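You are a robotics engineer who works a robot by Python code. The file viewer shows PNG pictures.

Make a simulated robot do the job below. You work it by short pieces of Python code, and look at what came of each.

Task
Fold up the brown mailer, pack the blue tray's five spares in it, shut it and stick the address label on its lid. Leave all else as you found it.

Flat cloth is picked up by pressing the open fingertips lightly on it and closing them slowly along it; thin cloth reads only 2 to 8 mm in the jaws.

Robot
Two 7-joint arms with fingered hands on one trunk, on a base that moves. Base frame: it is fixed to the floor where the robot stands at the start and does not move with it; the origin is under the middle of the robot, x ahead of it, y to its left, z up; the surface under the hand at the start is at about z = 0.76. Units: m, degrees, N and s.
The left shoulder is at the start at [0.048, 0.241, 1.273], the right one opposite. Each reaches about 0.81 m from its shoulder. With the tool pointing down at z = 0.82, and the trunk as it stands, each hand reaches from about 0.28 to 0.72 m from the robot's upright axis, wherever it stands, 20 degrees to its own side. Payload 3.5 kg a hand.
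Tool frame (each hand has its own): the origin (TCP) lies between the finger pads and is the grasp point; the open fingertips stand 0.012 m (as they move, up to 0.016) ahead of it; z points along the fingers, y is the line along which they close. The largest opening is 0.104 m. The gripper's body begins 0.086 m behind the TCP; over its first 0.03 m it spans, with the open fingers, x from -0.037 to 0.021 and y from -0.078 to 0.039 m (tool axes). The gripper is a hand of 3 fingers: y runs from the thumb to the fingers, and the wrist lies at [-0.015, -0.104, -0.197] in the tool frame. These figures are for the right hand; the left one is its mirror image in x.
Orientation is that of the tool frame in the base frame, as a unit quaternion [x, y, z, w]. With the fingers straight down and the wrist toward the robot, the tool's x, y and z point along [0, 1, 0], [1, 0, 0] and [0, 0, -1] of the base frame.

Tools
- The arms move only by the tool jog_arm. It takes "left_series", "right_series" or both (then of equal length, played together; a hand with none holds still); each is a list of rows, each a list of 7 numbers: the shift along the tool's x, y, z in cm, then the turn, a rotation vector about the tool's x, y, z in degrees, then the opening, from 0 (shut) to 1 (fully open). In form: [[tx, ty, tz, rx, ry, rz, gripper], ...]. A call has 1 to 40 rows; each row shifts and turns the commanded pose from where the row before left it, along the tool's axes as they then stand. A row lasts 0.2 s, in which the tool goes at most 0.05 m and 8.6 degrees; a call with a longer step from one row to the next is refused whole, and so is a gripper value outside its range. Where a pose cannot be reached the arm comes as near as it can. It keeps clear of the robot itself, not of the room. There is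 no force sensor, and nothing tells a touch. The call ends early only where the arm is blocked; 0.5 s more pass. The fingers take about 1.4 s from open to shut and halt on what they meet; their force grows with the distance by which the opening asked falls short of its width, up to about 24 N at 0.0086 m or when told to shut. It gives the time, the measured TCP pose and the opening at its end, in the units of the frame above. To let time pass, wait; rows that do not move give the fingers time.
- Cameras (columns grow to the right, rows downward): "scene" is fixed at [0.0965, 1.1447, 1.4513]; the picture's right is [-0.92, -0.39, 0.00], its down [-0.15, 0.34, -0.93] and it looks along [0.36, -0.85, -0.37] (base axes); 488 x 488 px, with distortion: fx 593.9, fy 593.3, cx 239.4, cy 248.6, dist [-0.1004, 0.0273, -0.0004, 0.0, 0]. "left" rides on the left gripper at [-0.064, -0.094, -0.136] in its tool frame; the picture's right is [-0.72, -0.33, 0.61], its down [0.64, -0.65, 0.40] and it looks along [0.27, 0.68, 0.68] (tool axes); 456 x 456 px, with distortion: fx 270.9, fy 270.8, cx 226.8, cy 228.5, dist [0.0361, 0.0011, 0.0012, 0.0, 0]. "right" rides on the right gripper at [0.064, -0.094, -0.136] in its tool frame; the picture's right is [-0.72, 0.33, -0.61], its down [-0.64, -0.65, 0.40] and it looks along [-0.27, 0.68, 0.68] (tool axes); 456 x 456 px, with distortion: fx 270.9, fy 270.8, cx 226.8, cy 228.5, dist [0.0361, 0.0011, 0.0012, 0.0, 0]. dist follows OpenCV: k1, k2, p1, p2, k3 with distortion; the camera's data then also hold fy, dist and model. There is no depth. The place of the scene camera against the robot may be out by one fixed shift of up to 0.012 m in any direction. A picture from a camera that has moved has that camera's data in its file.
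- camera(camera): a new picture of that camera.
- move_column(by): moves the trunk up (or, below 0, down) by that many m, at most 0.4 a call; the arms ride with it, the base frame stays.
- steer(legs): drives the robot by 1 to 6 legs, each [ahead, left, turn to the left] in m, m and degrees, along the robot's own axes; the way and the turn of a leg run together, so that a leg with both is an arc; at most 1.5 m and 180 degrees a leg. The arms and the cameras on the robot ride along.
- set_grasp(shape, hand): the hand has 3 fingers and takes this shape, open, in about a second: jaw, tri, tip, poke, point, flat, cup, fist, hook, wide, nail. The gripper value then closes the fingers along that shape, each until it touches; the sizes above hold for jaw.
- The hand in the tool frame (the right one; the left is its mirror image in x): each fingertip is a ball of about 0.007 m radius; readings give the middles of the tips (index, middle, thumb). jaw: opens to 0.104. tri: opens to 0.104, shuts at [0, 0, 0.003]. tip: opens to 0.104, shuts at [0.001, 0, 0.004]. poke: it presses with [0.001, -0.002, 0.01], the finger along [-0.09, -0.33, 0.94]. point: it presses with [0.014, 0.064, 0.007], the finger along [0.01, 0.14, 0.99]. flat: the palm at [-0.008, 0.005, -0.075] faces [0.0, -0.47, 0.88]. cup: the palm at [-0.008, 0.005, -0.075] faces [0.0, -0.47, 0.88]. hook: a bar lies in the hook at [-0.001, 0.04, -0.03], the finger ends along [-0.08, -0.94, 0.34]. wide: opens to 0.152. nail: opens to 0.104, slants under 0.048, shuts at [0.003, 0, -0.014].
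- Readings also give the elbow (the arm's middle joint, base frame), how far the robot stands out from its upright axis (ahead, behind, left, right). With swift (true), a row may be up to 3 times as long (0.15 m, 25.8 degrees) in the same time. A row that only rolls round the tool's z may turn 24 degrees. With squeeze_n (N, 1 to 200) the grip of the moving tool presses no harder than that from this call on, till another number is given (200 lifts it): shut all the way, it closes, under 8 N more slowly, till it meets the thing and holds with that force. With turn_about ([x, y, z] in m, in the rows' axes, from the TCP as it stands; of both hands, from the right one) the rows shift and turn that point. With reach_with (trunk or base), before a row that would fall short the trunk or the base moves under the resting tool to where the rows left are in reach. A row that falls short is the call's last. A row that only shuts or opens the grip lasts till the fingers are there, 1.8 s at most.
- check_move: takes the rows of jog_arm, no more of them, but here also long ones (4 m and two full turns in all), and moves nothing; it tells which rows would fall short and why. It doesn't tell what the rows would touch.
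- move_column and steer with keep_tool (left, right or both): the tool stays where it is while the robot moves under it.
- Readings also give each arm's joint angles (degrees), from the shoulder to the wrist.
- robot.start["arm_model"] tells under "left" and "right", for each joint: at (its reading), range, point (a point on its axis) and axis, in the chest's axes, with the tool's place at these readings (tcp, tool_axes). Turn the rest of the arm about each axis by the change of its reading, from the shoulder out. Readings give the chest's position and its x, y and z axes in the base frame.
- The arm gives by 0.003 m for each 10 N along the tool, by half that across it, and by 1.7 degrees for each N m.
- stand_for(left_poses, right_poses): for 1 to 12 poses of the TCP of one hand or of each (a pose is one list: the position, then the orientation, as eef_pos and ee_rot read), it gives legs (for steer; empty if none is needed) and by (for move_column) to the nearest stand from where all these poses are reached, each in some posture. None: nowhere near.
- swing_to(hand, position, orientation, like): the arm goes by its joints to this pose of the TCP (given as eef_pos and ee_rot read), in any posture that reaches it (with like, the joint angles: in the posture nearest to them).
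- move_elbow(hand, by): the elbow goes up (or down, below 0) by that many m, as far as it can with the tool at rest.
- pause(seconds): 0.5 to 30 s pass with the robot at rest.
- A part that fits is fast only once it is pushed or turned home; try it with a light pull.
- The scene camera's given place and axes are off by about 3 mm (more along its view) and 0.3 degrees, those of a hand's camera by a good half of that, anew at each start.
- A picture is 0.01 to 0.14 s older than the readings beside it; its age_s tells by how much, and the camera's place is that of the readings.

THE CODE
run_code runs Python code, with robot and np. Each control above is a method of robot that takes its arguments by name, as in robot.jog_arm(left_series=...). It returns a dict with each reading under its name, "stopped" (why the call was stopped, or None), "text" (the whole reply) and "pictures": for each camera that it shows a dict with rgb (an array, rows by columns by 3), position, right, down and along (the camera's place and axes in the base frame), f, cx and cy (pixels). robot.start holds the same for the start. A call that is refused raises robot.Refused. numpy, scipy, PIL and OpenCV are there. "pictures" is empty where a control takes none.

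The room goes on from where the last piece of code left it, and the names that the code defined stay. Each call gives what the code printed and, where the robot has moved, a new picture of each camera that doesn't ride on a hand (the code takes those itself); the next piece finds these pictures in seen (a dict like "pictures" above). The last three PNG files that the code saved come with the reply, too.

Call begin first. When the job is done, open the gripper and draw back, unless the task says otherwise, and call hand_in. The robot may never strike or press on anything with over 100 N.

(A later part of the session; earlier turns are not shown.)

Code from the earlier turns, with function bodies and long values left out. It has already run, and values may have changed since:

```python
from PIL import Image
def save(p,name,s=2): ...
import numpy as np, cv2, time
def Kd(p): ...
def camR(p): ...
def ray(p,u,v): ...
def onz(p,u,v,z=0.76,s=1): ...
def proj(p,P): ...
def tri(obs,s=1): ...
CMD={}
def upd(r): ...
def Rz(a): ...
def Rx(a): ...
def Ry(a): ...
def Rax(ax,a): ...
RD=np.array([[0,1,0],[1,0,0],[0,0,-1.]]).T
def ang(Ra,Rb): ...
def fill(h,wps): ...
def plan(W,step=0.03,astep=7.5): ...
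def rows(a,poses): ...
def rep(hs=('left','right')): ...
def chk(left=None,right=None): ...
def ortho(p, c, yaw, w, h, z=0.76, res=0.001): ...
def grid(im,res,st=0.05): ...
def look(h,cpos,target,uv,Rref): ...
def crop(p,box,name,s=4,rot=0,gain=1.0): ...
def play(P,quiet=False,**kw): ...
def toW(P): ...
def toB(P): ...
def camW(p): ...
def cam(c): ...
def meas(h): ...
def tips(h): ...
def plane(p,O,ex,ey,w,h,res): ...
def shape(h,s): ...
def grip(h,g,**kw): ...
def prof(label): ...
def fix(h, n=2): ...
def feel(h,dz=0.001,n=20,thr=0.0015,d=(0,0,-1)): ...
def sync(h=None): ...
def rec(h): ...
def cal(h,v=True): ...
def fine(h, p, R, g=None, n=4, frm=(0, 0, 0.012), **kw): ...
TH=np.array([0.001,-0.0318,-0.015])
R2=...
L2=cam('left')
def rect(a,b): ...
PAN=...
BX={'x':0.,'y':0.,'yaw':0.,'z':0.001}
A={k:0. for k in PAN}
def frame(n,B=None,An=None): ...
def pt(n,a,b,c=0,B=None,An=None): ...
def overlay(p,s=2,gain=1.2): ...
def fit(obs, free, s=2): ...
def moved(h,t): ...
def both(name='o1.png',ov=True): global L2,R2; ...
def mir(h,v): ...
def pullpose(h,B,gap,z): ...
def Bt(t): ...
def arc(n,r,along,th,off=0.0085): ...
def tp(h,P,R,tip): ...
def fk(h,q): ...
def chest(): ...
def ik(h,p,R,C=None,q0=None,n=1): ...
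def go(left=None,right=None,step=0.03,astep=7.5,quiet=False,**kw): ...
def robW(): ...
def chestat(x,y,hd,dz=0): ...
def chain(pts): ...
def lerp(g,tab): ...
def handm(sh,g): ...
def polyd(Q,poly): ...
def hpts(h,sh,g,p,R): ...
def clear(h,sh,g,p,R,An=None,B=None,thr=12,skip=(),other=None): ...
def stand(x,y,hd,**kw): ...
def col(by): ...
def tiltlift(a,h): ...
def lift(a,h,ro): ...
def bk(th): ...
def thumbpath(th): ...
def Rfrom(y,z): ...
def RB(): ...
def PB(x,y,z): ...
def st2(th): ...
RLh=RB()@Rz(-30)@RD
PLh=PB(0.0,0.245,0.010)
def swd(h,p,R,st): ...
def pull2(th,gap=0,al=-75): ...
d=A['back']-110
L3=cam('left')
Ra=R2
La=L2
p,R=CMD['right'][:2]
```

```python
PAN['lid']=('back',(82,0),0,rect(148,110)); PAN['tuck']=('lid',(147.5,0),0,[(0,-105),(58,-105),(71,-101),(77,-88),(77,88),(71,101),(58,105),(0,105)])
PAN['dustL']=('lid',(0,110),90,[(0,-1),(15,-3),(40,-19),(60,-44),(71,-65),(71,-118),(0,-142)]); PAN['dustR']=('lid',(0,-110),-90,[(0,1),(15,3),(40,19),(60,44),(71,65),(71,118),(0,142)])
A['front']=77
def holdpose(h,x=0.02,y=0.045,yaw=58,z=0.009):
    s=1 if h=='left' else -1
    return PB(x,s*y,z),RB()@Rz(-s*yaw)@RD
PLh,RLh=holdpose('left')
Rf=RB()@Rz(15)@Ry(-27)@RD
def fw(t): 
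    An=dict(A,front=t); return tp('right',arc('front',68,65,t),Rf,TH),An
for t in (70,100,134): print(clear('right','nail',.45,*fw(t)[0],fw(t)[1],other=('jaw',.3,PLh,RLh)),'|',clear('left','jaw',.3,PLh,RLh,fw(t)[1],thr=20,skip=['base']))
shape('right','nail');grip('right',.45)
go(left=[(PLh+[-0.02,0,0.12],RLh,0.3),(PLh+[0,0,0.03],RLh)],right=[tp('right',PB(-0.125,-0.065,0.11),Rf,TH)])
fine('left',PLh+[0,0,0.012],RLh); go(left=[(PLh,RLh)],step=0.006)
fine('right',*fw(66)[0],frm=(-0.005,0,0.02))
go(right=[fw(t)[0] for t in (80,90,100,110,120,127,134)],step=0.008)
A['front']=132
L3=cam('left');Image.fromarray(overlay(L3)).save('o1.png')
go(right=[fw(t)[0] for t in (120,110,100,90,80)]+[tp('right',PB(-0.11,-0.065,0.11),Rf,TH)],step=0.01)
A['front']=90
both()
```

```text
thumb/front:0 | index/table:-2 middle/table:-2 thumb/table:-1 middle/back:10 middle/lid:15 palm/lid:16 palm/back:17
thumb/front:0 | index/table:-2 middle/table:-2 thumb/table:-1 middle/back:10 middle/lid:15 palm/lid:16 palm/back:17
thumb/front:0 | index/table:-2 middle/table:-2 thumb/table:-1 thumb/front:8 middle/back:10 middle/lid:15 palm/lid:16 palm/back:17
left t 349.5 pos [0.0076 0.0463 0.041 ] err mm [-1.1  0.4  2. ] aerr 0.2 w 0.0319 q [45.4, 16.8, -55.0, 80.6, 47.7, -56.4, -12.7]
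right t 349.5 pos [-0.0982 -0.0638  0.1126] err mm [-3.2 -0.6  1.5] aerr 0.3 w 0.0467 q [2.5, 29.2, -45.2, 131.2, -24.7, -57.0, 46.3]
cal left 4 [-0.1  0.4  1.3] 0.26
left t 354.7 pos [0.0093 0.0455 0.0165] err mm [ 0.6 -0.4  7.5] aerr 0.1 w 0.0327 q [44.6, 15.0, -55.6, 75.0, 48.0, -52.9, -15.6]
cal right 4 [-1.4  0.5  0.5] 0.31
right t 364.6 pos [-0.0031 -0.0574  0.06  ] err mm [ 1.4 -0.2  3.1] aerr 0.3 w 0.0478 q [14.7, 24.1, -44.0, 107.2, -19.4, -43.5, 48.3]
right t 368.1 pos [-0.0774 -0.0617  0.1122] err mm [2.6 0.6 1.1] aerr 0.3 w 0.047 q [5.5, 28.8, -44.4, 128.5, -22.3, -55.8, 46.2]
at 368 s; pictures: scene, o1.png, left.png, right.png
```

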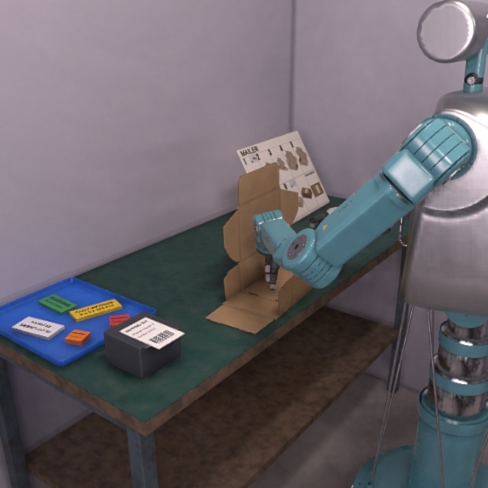

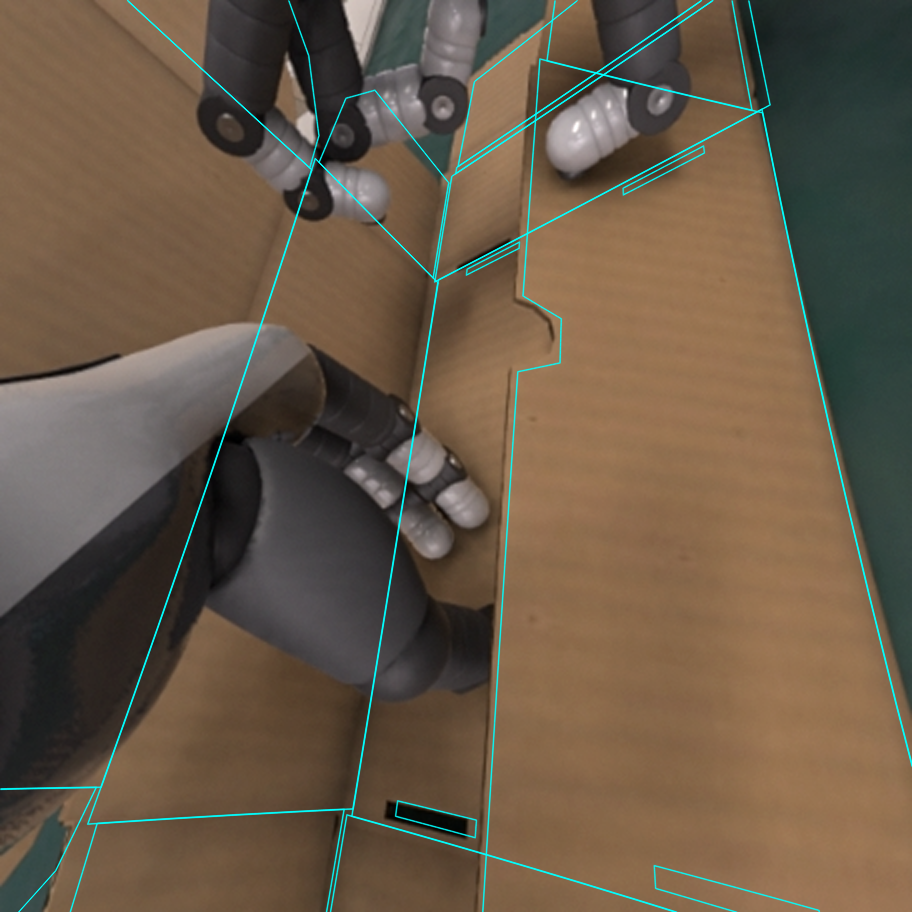

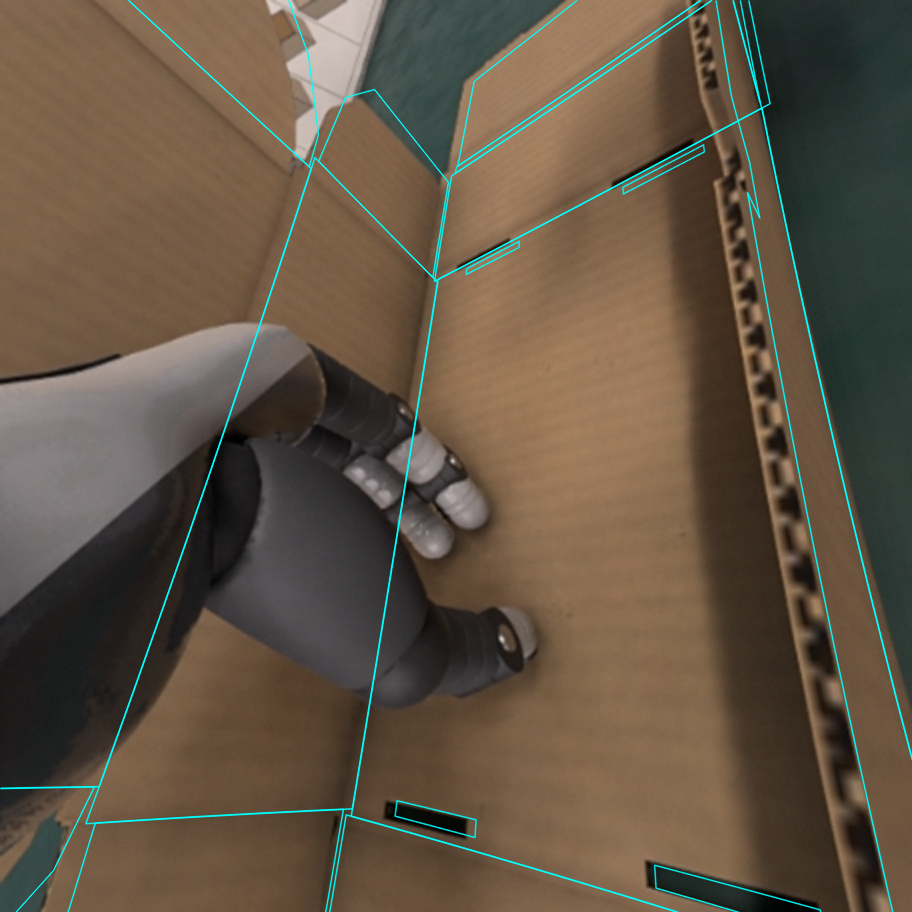

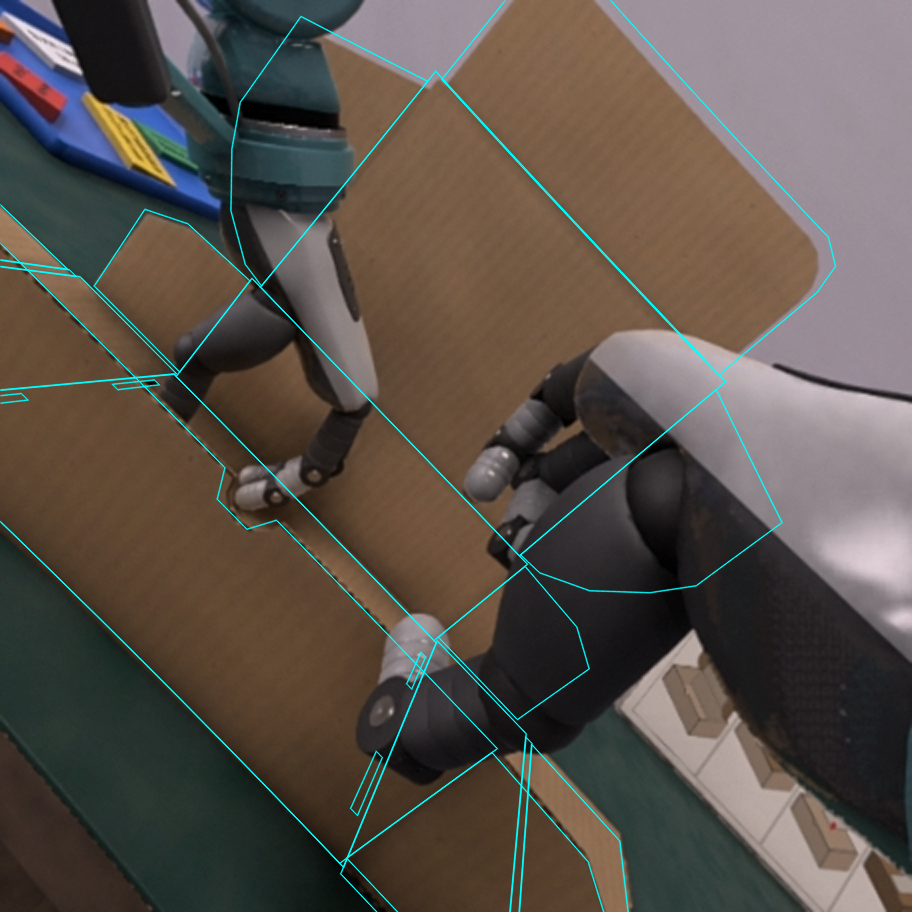

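```python
A.update(front=92,back=88)
PK=np.array([0.0015,0.007,0.0054])
def earpose(n,e,gap=0,r=54,z=32):
    h='right' if n[-1]=='R' else 'left'; s=1 if h=='right' else -1
    sg=np.sign(PAN[n][3][1][1]); An=dict(A);An[n]=e
    P=pt(n,r,sg*z,-(8.5+gap),An=An)
    if n[3]=='F': yaw=np.interp(e,[0,60,130],[-50,-35,-5])
    else: yaw=np.interp(e,[0,60,130],[0,0,-15])
    R=RB()@Rz(s*yaw)@Rfrom((1,0,0),(0,s,-0.6))
    return tp(h,P,R,PK),An
for n in ('earFR','earBR'):
    q0=None
    for e in (-8,0,30,60,90,110,130):
        (p,R),An=earpose(n,e); q0,er,pts=ik('right',p,R,q0=q0)
        print(n,e,clear('right','poke',1,p,R,An,other=('jaw',.3,PLh,RLh)),round(er,1),np.round(q0))
    A[n]=92
A['earFR']=A['earBR']=0
```

```text
earFR -8 index/earFR:0 0.0 [-26.  -0.  -1. 114.  -6. -16.  76.]
earFR 0 index/earFR:0 0.0 [-25.   0.  -1. 113.  -6. -16.  76.]
earFR 30 index/earFR:0 0.0 [-18.  12.  -6. 109.   2. -18.  77.]
earFR 60 index/earFR:0 0.0 [-11.  20. -13. 105.   8. -17.  77.]
earFR 90 index/earFR:0 thumb/earFR:8 0.0 [  1.  35. -28.  99.  20. -12.  78.]
earFR 110 index/earFR:0 thumb/earFR:2 thumb/front:5 0.0 [ 13.  42. -44.  95.  27.  -6.  80.]
earFR 130 thumb/earFR:-5 thumb/front:-5 index/earFR:0 0.0 [ 27.  48. -63.  92.  30.   1.  84.]
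earBR -8 index/earBR:0 thumb/earBR:2 middle/earBR:8 0.0 [ 34.  13.   6.  47.  79. -60. -22.]
earBR 0 index/earBR:0 thumb/earBR:0 middle/earBR:9 0.0 [ 32.  14.   6.  50.  79. -60. -21.]
earBR 30 thumb/earBR:-2 index/earBR:0 0.0 [ 24.  14.   6.  62.  78. -61. -16.]
earBR 60 index/earBR:0 thumb/earBR:7 0.0 [ 18.  13.   6.  71.  77. -60. -12.]
earBR 90 index/earBR:0 0.0 [ 11.   8.   6.  82.  69. -53.  -4.]
earBR 110 thumb/earFR:-3 index/earBR:0 0.0 [  8.   4.   6.  86.  63. -48.   1.]
earBR 130 thumb/earFR:-11 index/earBR:0 middle/earFR:10 0.0 [  7.  -0.   5.  88.  56. -45.   4.]
at 368 s; pictures: none, as the robot has not moved
```

```python
def earpose(n,e,gap=0,r=54,z=36):
    h='right' if n[-1]=='R' else 'left'; s=1 if h=='right' else -1
    sg=np.sign(PAN[n][3][1][1]); An=dict(A);An[n]=e
    P=pt(n,r,sg*z,-(8.5+gap),An=An)
    if n[3]=='F': yaw=np.interp(e,[0,60,130],[55,65,95])
    else: yaw=np.interp(e,[0,60,130],[100,95,85])
    R=RB()@Rz(s*yaw)@Ry(-38)@RD
    return tp(h,P,R,PK),An
for n in ('earFR','earBR'):
    q0=None
    for e in (-8,0,30,60,90,110,130):
        (p,R),An=earpose(n,e); q0,er,pts=ik('right',p,R,q0=q0)
        print(n,e,clear('right','poke',1,p,R,An,other=('jaw',.3,PLh,RLh)),round(er,1),np.round(q0),np.round(pts[3],2),np.round(pts[5],2))
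    A[n]=92
A['earFR']=A['earBR']=0
```

```text
earFR -8 middle/earFR:-2 index/earFR:0 0.0 [  8.  57. -43.  95. -16.  27.  53.] [-0.39 -0.48  0.28] [-0.18 -0.37  0.13]
earFR 0 middle/earFR:-1 index/earFR:0 0.0 [ 10.  57. -44.  94. -16.  28.  54.] [-0.38 -0.48  0.28] [-0.17 -0.37  0.13]
earFR 30 index/earFR:0 middle/earFR:2 0.0 [ 21.  54. -50.  85. -21.  35.  60.] [-0.35 -0.46  0.28] [-0.13 -0.37  0.13]
earFR 60 index/earFR:0 middle/earFR:5 0.0 [ 30.  49. -55.  77. -26.  41.  65.] [-0.31 -0.44  0.27] [-0.09 -0.36  0.13]
earFR 90 index/earFR:0 middle/earFR:7 0.0 [ 41.  41. -61.  62. -32.  57.  66.] [-0.27 -0.4   0.27] [-0.03 -0.34  0.13]
earFR 110 index/earFR:0 middle/earFR:8 0.0 [ 47.  34. -64.  52. -35.  67.  65.] [-0.24 -0.37  0.27] [-0.   -0.32  0.13]
earFR 130 index/earFR:0 middle/earFR:8 0.0 [ 51.  28. -67.  42. -37.  76.  63.] [-0.22 -0.34  0.27] [ 0.02 -0.3   0.13]
earBR -8 index/earBR:-5 thumb/earBR:4 middle/earBR:10 65.4 [ 66.  19. -88.  11. -21.  82.  53.] [-0.17 -0.29  0.32] [ 0.07 -0.35  0.18]
earBR 0 index/earBR:-4 thumb/earBR:6 middle/earBR:10 61.8 [ 66.  20. -88.  11. -21.  83.  53.] [-0.17 -0.3   0.32] [ 0.07 -0.35  0.18]
earBR 30 index/earBR:-1 middle/earBR:8 42.5 [ 64.  20. -88.  11. -20.  86.  53.] [-0.17 -0.3   0.31] [ 0.06 -0.36  0.17]
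earBR 60 index/earBR:0 middle/earBR:5 middle/dustR:11 24.0 [ 63.  19. -87.  11. -19.  88.  53.] [-0.18 -0.3   0.3 ] [ 0.05 -0.35  0.15]
earBR 90 index/earBR:0 middle/earBR:1 7.1 [ 61.  17. -85.  11. -18.  87.  54.] [-0.18 -0.29  0.29] [ 0.05 -0.33  0.14]
earBR 110 middle/earBR:-2 index/earBR:0 index/earFR:12 0.0 [ 60.  18. -84.  15. -17.  83.  56.] [-0.18 -0.29  0.29] [ 0.05 -0.32  0.13]
earBR 130 middle/earBR:-4 index/earBR:0 thumb/earFR:12 0.0 [ 59.  22. -84.  28. -16.  73.  58.] [-0.19 -0.31  0.29] [ 0.04 -0.3   0.13]
at 368 s; pictures: none, as the robot has not moved
```

```python
PT=np.array([0.0144,0.0631,0.0009])
def earpose(n,e,gap=0,r=54,z=36):
    h='right' if n[-1]=='R' else 'left'; s=1 if h=='right' else -1
    sg=np.sign(PAN[n][3][1][1]); An=dict(A);An[n]=e
    P=pt(n,r,sg*z,-(8.5+gap),An=An)
    if n[3]=='F': yaw=np.interp(e,[0,60,130],[55,65,90])
    else: yaw=np.interp(e,[0,60,130],[102,90,80])
    R=RB()@Rz(s*yaw)@Ry(-20)@RD
    return tp(h,P,R,PT),An
go(left=[(PLh+[-0.01,0,0.05],RLh),(PLh+[-0.07,0.1,0.17],RB()@Rz(-40)@RD)],right=[(PB(-0.10,-0.12,0.15),RB()@Rz(30)@RD),(PB(-0.12,-0.2,0.16),RB()@Rz(50)@RD)])
shape('right','point')
stand(-0.435,-0.03,4); col(-0.03)
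for n in ('earFR','earBR'):
    q0=None
    for e in (-8,0,30,60,90,110,130):
        (p,R),An=earpose(n,e); q0,er,pts=ik('right',p,R,q0=q0)
        print(n,e,clear('right','point',1,p,R,An,other=('jaw',.3,PLh,RLh)),round(er,1),np.round(q0),np.round(pts[3],2),np.round(pts[5],2))
    A[n]=92
A['earFR']=A['earBR']=0
both()
```

```text
left t 371.4 pos [-0.0615  0.147   0.1782] err mm [-0.2  1.1 -0.8] aerr 0.3 w 0.0328 q [41.3, 37.5, -41.8, 122.8, 44.6, -80.6, 18.3]
right t 371.4 pos [-0.1153 -0.2101  0.1589] err mm [-0.8 -2.1 -1.1] aerr 0.4 w 0.047 q [22.4, 69.1, -31.7, 131.6, 66.4, -55.4, -1.6]
stand (array([-0.4382, -0.0287]), 4.0) None []
chest [-0.3876 -0.0259  0.4385] [0.1333 0.0093 0.991 ] None
earFR -8 index/earFR:0 0.0 [ 20.  78. -68. 120.  44.   4.  -1.] [-0.3  -0.55  0.35] [-0.18 -0.38  0.17]
earFR 0 index/earFR:0 0.0 [ 26.  78. -74. 119.  42.   5.   3.] [-0.3  -0.55  0.35] [-0.17 -0.38  0.17]
earFR 30 index/earFR:0 0.0 [  61.   74. -107.  112.   22.   10.   27.] [-0.25 -0.54  0.36] [-0.12 -0.39  0.17]
earFR 60 index/earFR:0 0.0 [  74.   67. -119.  106.   17.   14.   37.] [-0.21 -0.52  0.37] [-0.08 -0.37  0.16]
earFR 90 index/earFR:0 0.0 [  84.   56. -128.   97.   11.   23.   45.] [-0.16 -0.49  0.37] [-0.03 -0.35  0.16]
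earFR 110 index/earFR:0 0.0 [  87.   50. -131.   92.    8.   28.   48.] [-0.13 -0.47  0.38] [-0.   -0.33  0.16]
earFR 130 index/earFR:0 0.0 [  88.   44. -133.   88.    6.   33.   49.] [-0.11 -0.44  0.38] [ 0.02 -0.31  0.16]
earBR -8 index/earBR:0 thumb/earBR:10 16.8 [  67.   18.  -55.   11.  111.  -89. -122.] [-0.08 -0.32  0.3 ] [ 0.16 -0.37  0.18]
earBR 0 index/earBR:0 13.1 [  67.   18.  -55.   11.  112.  -90. -122.] [-0.09 -0.32  0.3 ] [ 0.16 -0.37  0.18]
earBR 30 index/earBR:0 0.0 [  55.   32.  -52.   42.  116.  -82. -107.] [-0.13 -0.39  0.27] [ 0.13 -0.38  0.17]
earBR 60 index/earBR:0 0.0 [ 45.  41. -51.  65. 116. -69. -95.] [-0.18 -0.44  0.26] [ 0.08 -0.37  0.17]
earBR 90 index/earBR:0 0.0 [ 41.  44. -51.  77. 115. -59. -87.] [-0.2  -0.45  0.25] [ 0.05 -0.35  0.17]
earBR 110 index/earBR:0 0.0 [ 39.  45. -52.  81. 112. -54. -83.] [-0.2  -0.45  0.25] [ 0.04 -0.33  0.17]
earBR 130 index/earBR:0 palm/dustR:10 0.0 [ 39.  44. -53.  84. 110. -49. -78.] [-0.2  -0.45  0.25] [ 0.03 -0.31  0.17]
at 376 s; pictures: scene, left.png, right.png
```

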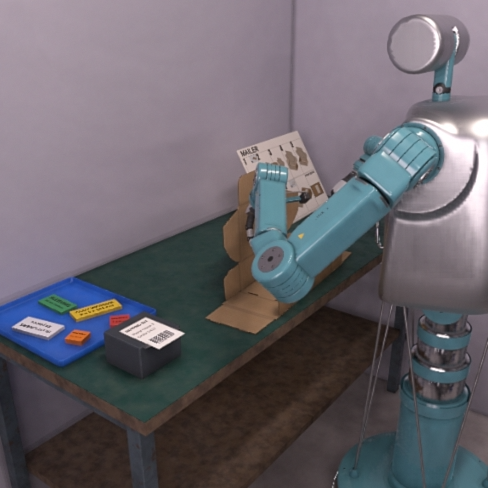

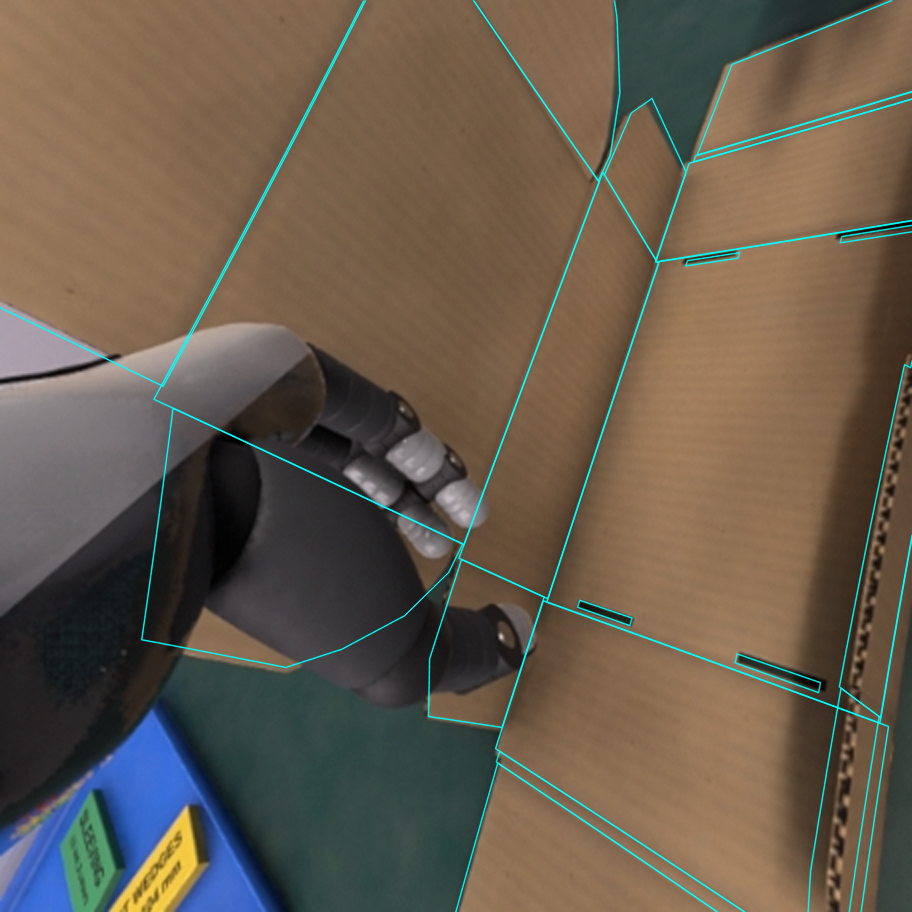

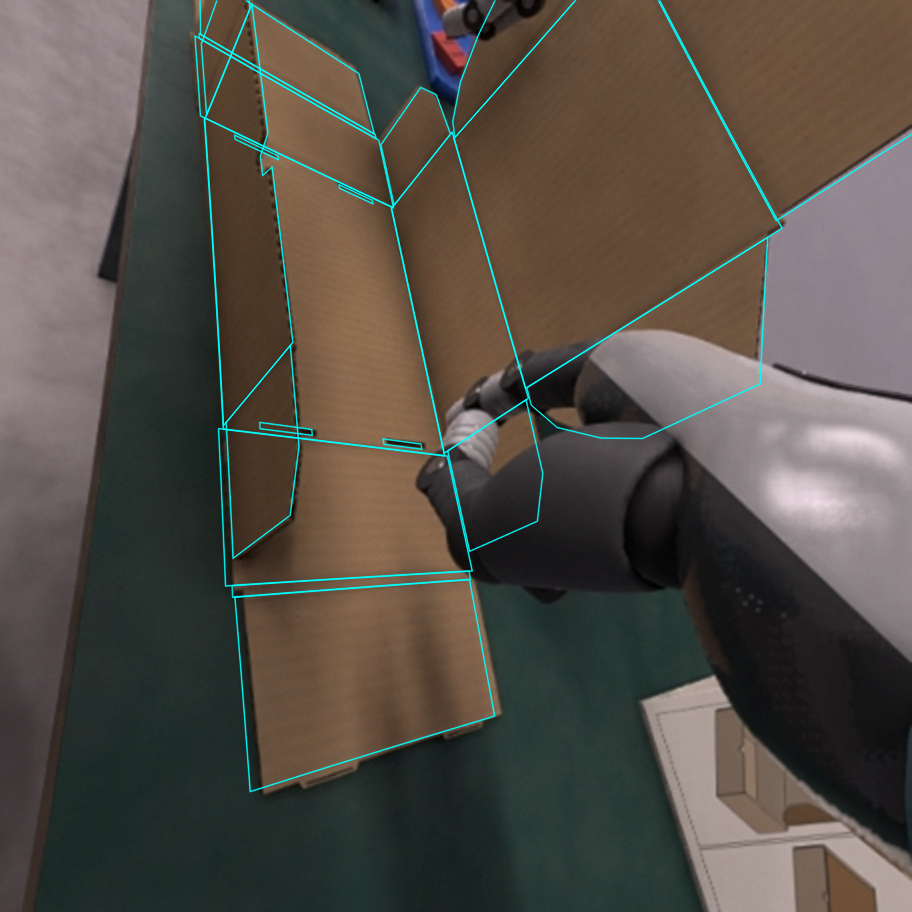

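```python
A['front']=91
def earpose(n,e,gap=0,r=54,z=36):
    h='right' if n[-1]=='R' else 'left'; s=1 if h=='right' else -1
    sg=np.sign(PAN[n][3][1][1]); An=dict(A);An[n]=e
    P=pt(n,r,sg*z,-(8.5+gap),An=An)
    if n[3]=='F': yaw=np.interp(e,[0,60,130],[58,65,90])
    else: yaw=np.interp(e,[0,60,130],[91,88,80])
    R=RB()@Rz(s*yaw)@Ry(-20)@RD
    return tp(h,P,R,PT),An
PLh,RLh=holdpose('left',x=0.005)
p,R=earpose('earFR',0,10)[0]
chk(right=[(p+[0,-0.04,0.07],R),(p,R)]+[earpose('earFR',e)[0] for e in (10,40,70,100,125)])
go(left=[(PLh+[-0.02,0.02,0.14],RLh,0.3),(PLh+[0,0,0.03],RLh)],right=[(p+[-0.01,-0.04,0.08],R),(p+[-0.01,-0.01,0.03],R)])
fine('left',PLh+[0,0,0.012],RLh); go(left=[(PLh,RLh)],step=0.006)
fine('right',p,R,frm=(-0.005,0,0.02))
go(right=[earpose('earFR',e)[0] for e in range(5,126,10)],step=0.009,astep=5)
A['earFR']=125
L3=cam('left');Image.fromarray(overlay(L3)).save('o1.png')
go(right=[earpose('earFR',e)[0] for e in (115,105,95,85,75)],step=0.012,astep=6)
p,R=CMD['right'][:2]
go(right=[(p+[0,-0.05,0.04],R)])
A['earFR']=90
both()
```

```text
every row is in reach
right fingertips at the last pose, as now bent (base frame): [[0.506, -0.345, 0.797], [0.511, -0.433, 0.827], [0.493, -0.382, 0.812]]
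left t 378.4 pos [-0.0052  0.0457  0.0386] err mm [ 1.1  0.8 -0.4] aerr 0.4 w 0.0328 q [37.4, 27.5, -52.7, 106.8, 42.1, -65.1, -2.7]
right t 378.4 pos [-0.1161 -0.2475  0.0467] err mm [-0.8 -0.9  0.1] aerr 0.2 w 0.0961 q [-28.4, 41.2, 9.6, 124.5, 86.6, -49.2, -62.4]
cal left 4 [-1.9  2.4  0.7] 0.35
left t 384.2 pos [-0.0045  0.045   0.016 ] err mm [1.7 0.2 7. ] aerr 0.5 w 0.0336 q [35.6, 27.1, -53.3, 103.0, 41.9, -60.4, -5.1]
cal right 4 [-0.2  0.2  0.5] 0.17
right t 395.3 pos [-0.01   -0.1554  0.0161] err mm [ 1.1 -1.5  0.7] aerr 0.3 w 0.0 q [21.5, 32.0, -22.0, 88.9, 89.7, -74.0, -78.2]
right t 396.9 pos [-0.0272 -0.2034  0.0153] err mm [-1.2 -1.2 -0.1] aerr 0.3 w 0.0962 q [4.6, 37.9, -11.2, 101.6, 88.0, -60.3, -69.1]
right t 398.1 pos [-0.0279 -0.2546  0.0553] err mm [-1.9 -2.4 -0.1] aerr 0.3 w 0.0962 q [1.6, 44.9, -3.2, 104.1, 96.1, -64.8, -69.7]
at 398 s; pictures: scene, o1.png, left.png, right.png
```

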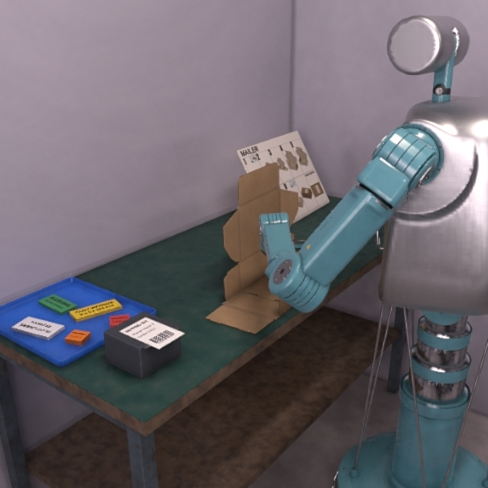

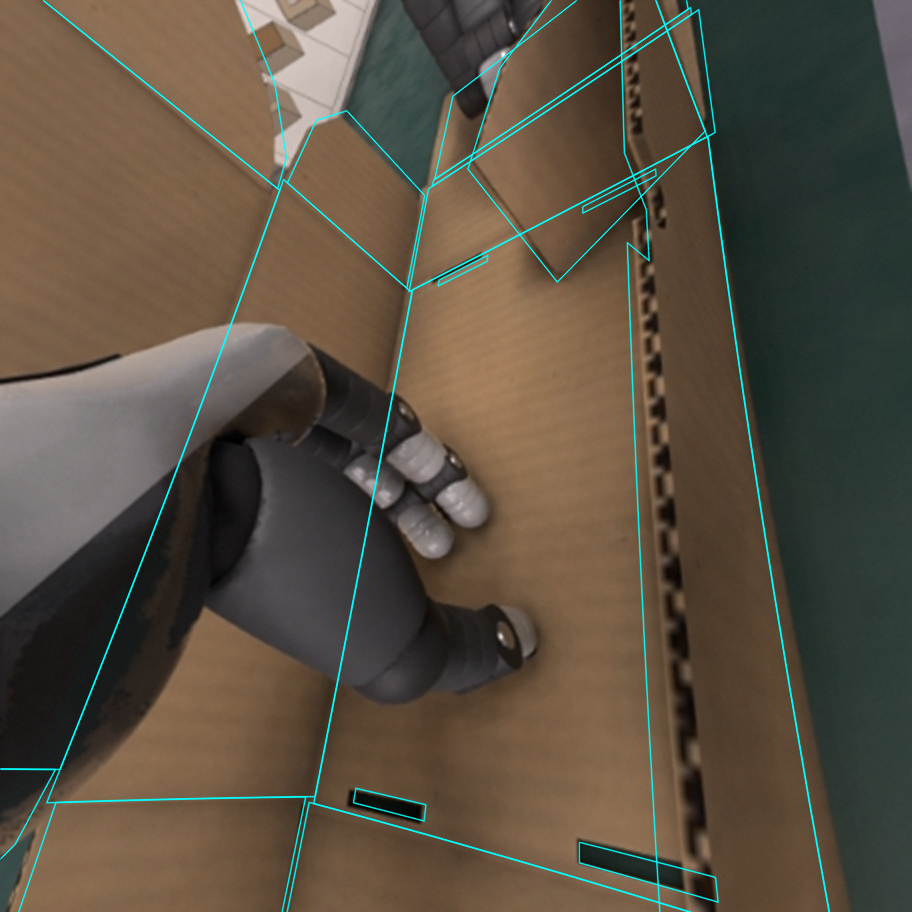

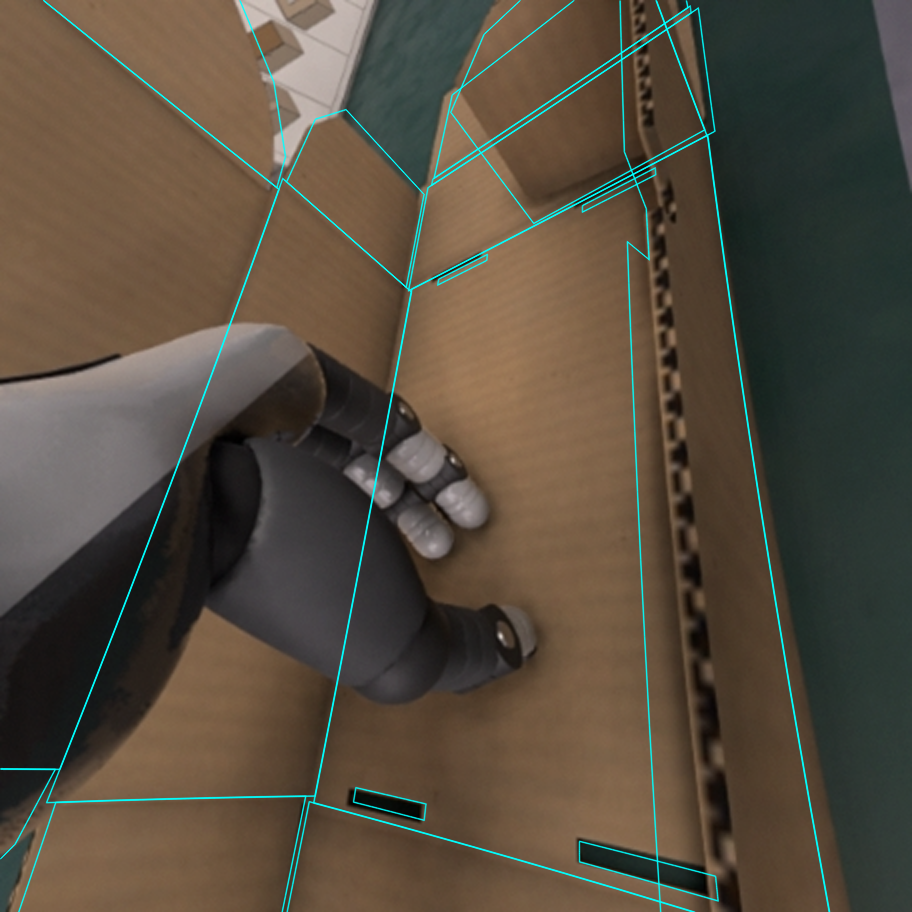

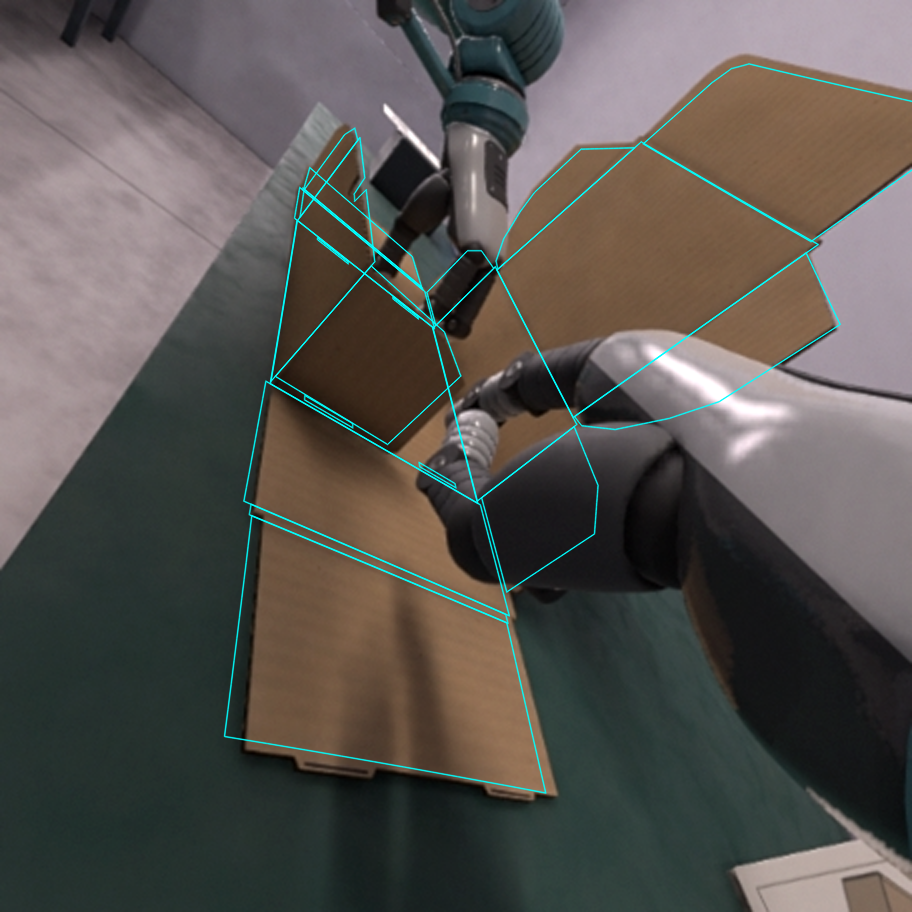

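```python
BX.update(yaw=4.5,x=-0.007); A.update(front=88)
go(right=[earpose('earFR',75)[0]]+[earpose('earFR',e)[0] for e in (90,100,110,120,128,136)],step=0.01,astep=5)
go(right=[earpose('earFR',e)[0] for e in (125,115,105,95,85)],step=0.012,astep=6,quiet=True)
p,R=CMD['right'][:2]
go(right=[(p+[0,-0.06,0.02],R)],quiet=True)
A['earFR']=93
p1,R1=earpose('earBR',0,8)[0]
w=[(p+[0.02,-0.12,0.03],R),(p1+[-0.01,-0.05,0.015],R1),(p1,R1)]
for t in np.linspace(0,1,5):
    print(clear('right','point',1,w[0][0]*(1-t)+w[1][0]*t,R1,dict(A),thr=20))
print(clear('right','point',1,p1,R1,dict(A),thr=20))
chk(right=w+[earpose('earBR',e)[0] for e in (10,40,70,100,136)])
both()
```

```text
right t 401.9 pos [-0.0143 -0.1453  0.0166] err mm [ 0.1 -0.2 -1.2] aerr 0.4 w 0.0002 q [22.6, 31.2, -23.7, 89.0, 89.6, -74.7, -78.3]





index/earBR:8 thumb/earBR:13
every row is in reach
right fingertips at the last pose, as now bent (base frame): [[0.567, -0.348, 0.799], [0.562, -0.435, 0.829], [0.551, -0.383, 0.814]]
at 405 s; pictures: scene, left.png, right.png
```

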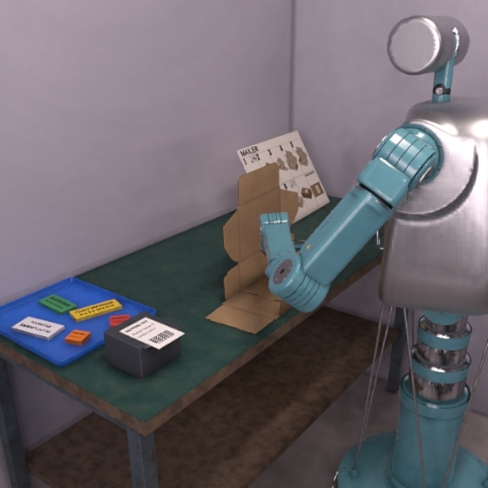

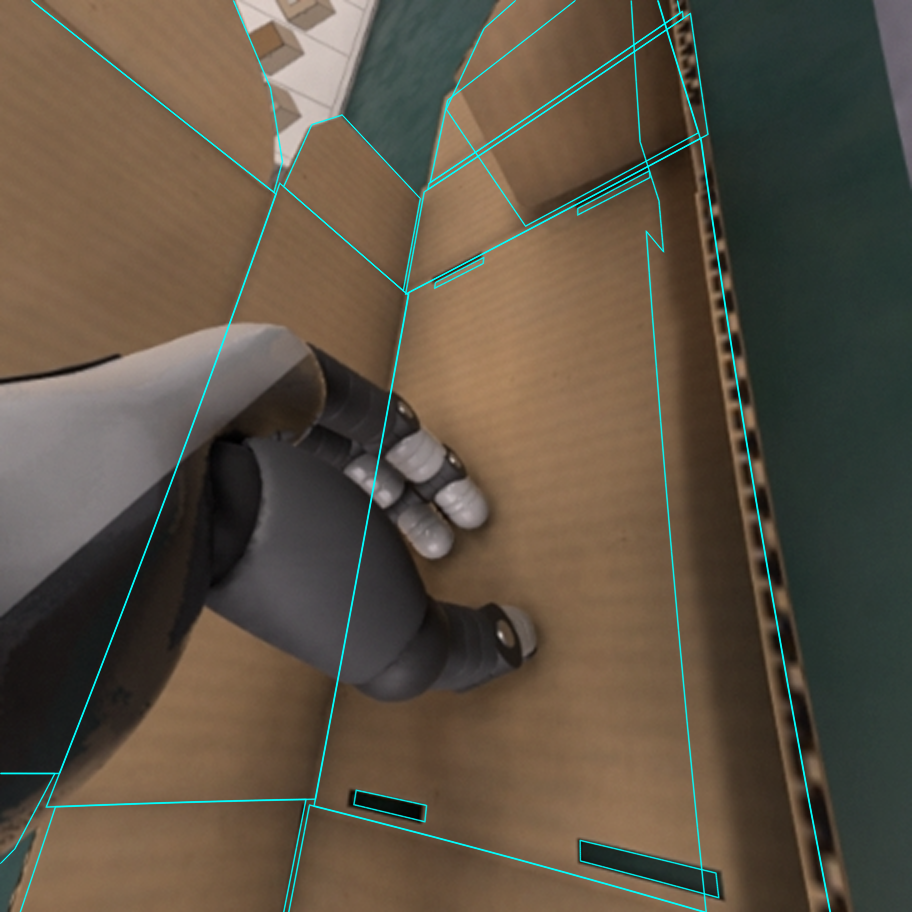

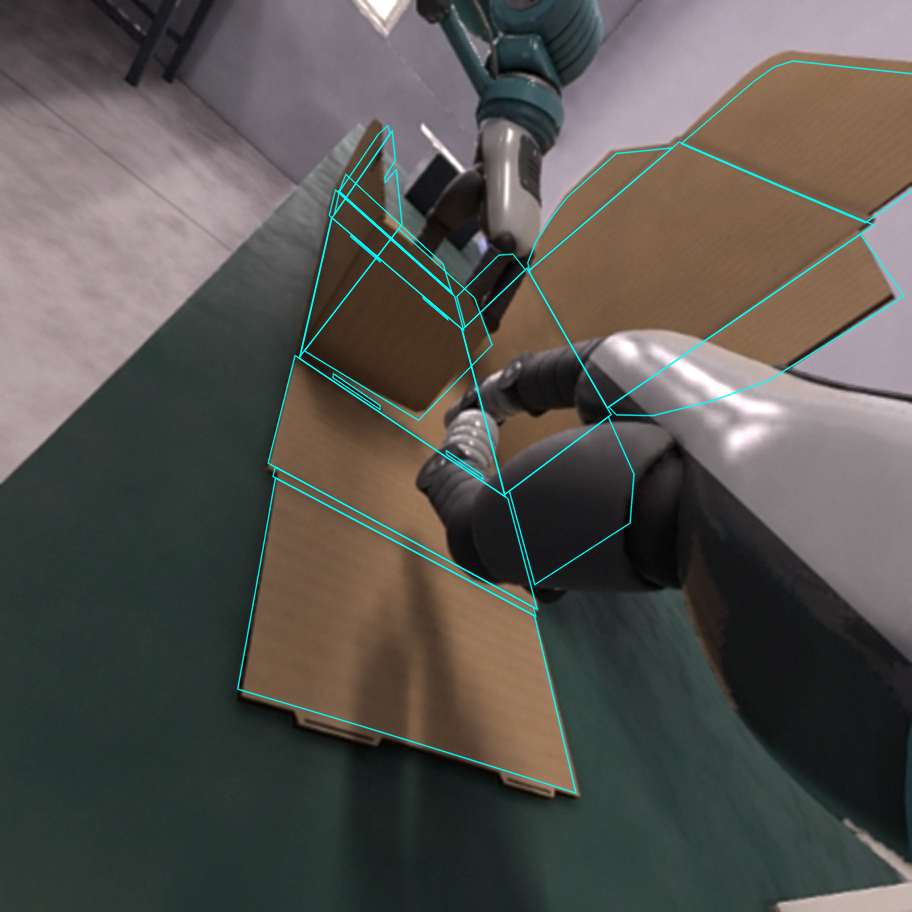

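```python
A.update(front=84)
def foldear(n,e0,e1,z=24):
    h='right' if n[-1]=='R' else 'left'
    es=list(np.linspace(e0,e1,int((e1-e0)/9)+2))
    go(**{h:[earpose(n,e,z=z)[0] for e in es]},step=0.01,astep=5)
    go(**{h:[earpose(n,e,z=z)[0] for e in np.linspace(e1,88,6)[1:]]},step=0.012,astep=6,quiet=True)
    p,R=CMD[h][:2]
    go(**{h:[(p+[0,-0.06 if h=='right' else 0.06,0.03],R)]},quiet=True)
    A[n]=e1-43
foldear('earFR',80,144)
p,R=CMD['right'][:2]
p1,R1=earpose('earBR',0,8,z=26)[0]
go(right=[(p+[0.02,-0.06,0.01],R),(p1+[-0.005,-0.05,0.015],R1),(p1,R1)],step=0.02)
foldear('earBR',0,144)
both()
```

```text
right t 408.9 pos [-0.0201 -0.1421  0.0095] err mm [ 1.2 -2.2  1.3] aerr 0.5 w 0.096 q [21.4, 30.9, -24.0, 89.0, 89.2, -73.6, -79.0]
NOTE right hand out of reach, approached as far as the arm can row 11 (row 11: the arm is stretched; short by 0.005 m and 1.0 degrees)
STOPPED None
right t 414.4 pos [ 0.1113 -0.2731  0.0204] err mm [ -7.8 -51.6  14.7] aerr 0.8 w 0.0959 q [61.9, 23.9, -25.6, 14.9, 90.0, -93.3, -117.6]
right t 419.5 pos [ 0.0441 -0.1379  0.0063] err mm [-1.3 -1.7  0.7] aerr 0.7 w 0.0 q [28.5, 26.5, -23.8, 78.4, 86.7, -69.3, -76.6]
at 422 s; pictures: scene, left.png, right.png
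```

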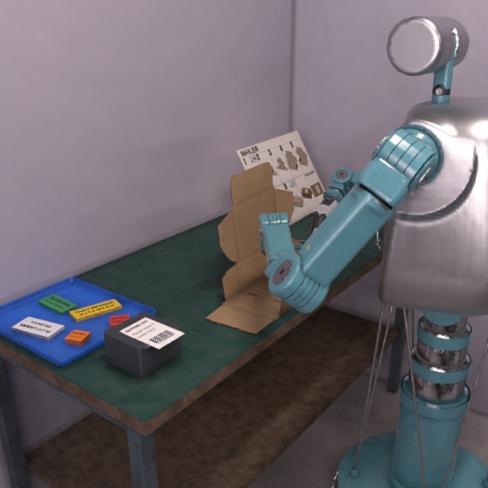

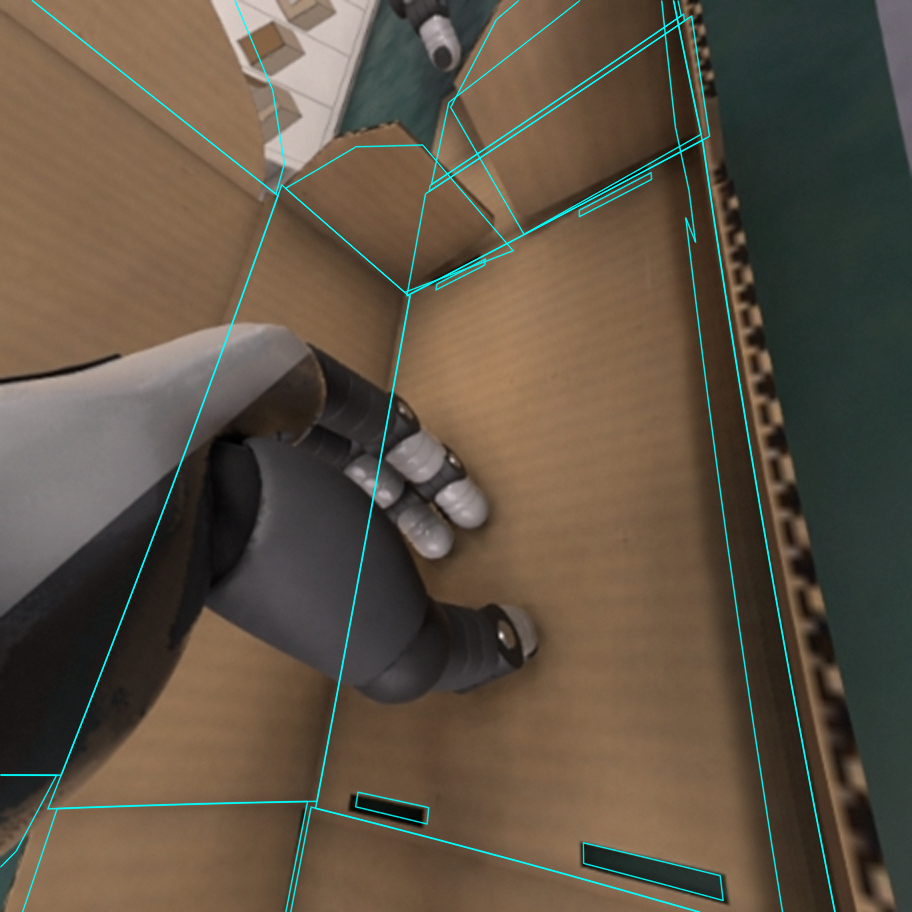

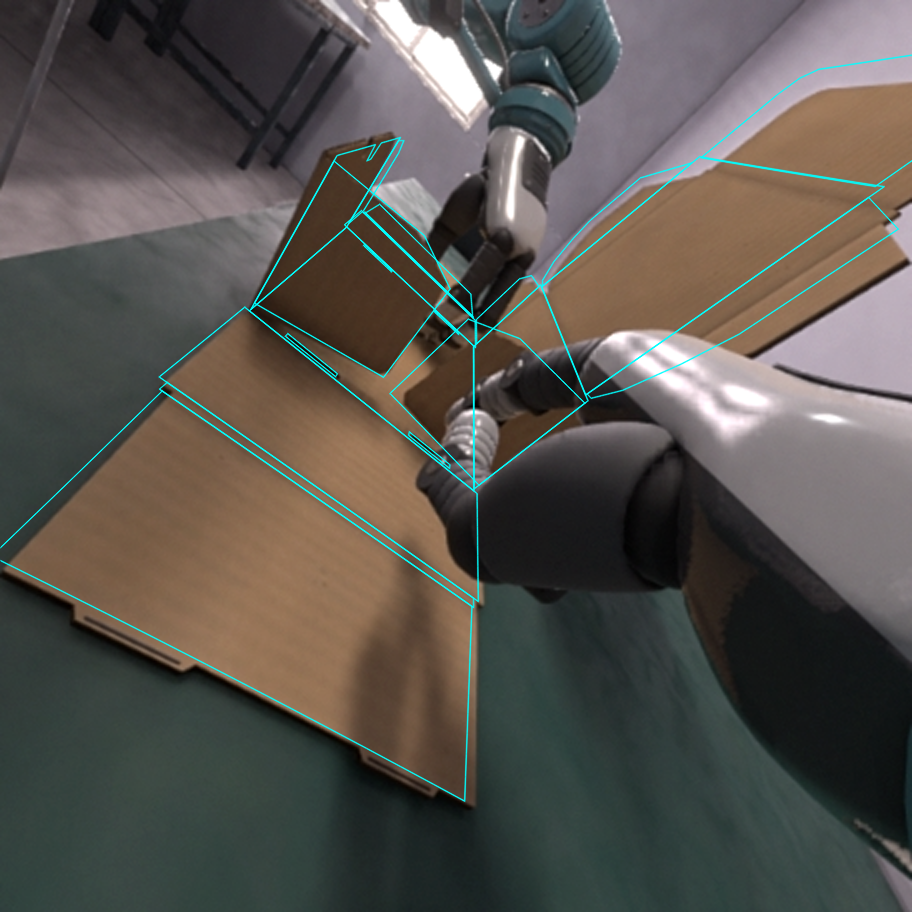

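```python
class Halt(Exception): pass
_play=play
def play(P,quiet=False,**kw):
    if not _play(P,quiet,**kw): raise Halt('move stopped')
    return True
fit([(L2,495,217,'earBR',73,4,0),(L2,397,123,'earBR',73,64,0),(L2,340,137,'earBR',48,77,0),(L2,262,199,'back',82,-113,0),(L2,521,232,'earFR',73,-4,0),(L2,455,83,'earFR',73,-64,0),(R2,384,376,'earFR',73,-4,0),(R2,404,400,'earBR',73,4,0),(R2,328,150,'front',81.5,117,0),(R2,895,212,'lid',148,-108,0),(R2,712,172,'lid',148,108,0),(R2,908,262,'dustR',71,118,0),(R2,3,573,'inR',80,-71,0),(R2,475,806,'inR',80,71,0),(L2,351,804,'base',56,114,1),(L2,582,853,'base',-25,114,1),(L2,408,292,'base',75.5,-118,1),(R2,249,310,'base',-75.5,-119,0)],['x','y','yaw','back','lid','front','earFR','earBR','dustR'])
Image.fromarray(overlay(L2)).save('left.png');Image.fromarray(overlay(R2)).save('right.png')
```

```text
{'x': -0.0063, 'y': -0.0009, 'yaw': 5.1056, 'back': 81.6069, 'lid': 1.3889, 'front': 80.0317, 'earFR': 101.0408, 'earBR': 91.1586, 'dustR': 16.9002} res [ 6.3  2.   0.4 -4.  -6.2  0.2  4.   5.4 -4.9 -6.2 -4.7  5.9  5.7 -3.9
 -5.4 -4.5 -0.7 -0.5 -2.4  2.4 -4.5 -1.2  5.1 -3.1  1.4 -4.4 -2.3 -1.5
  4.3 -4.5  1.3 -3.9 -2.2  3.4  2.3  3.9]
at 422 s; pictures: left.png, right.png
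```

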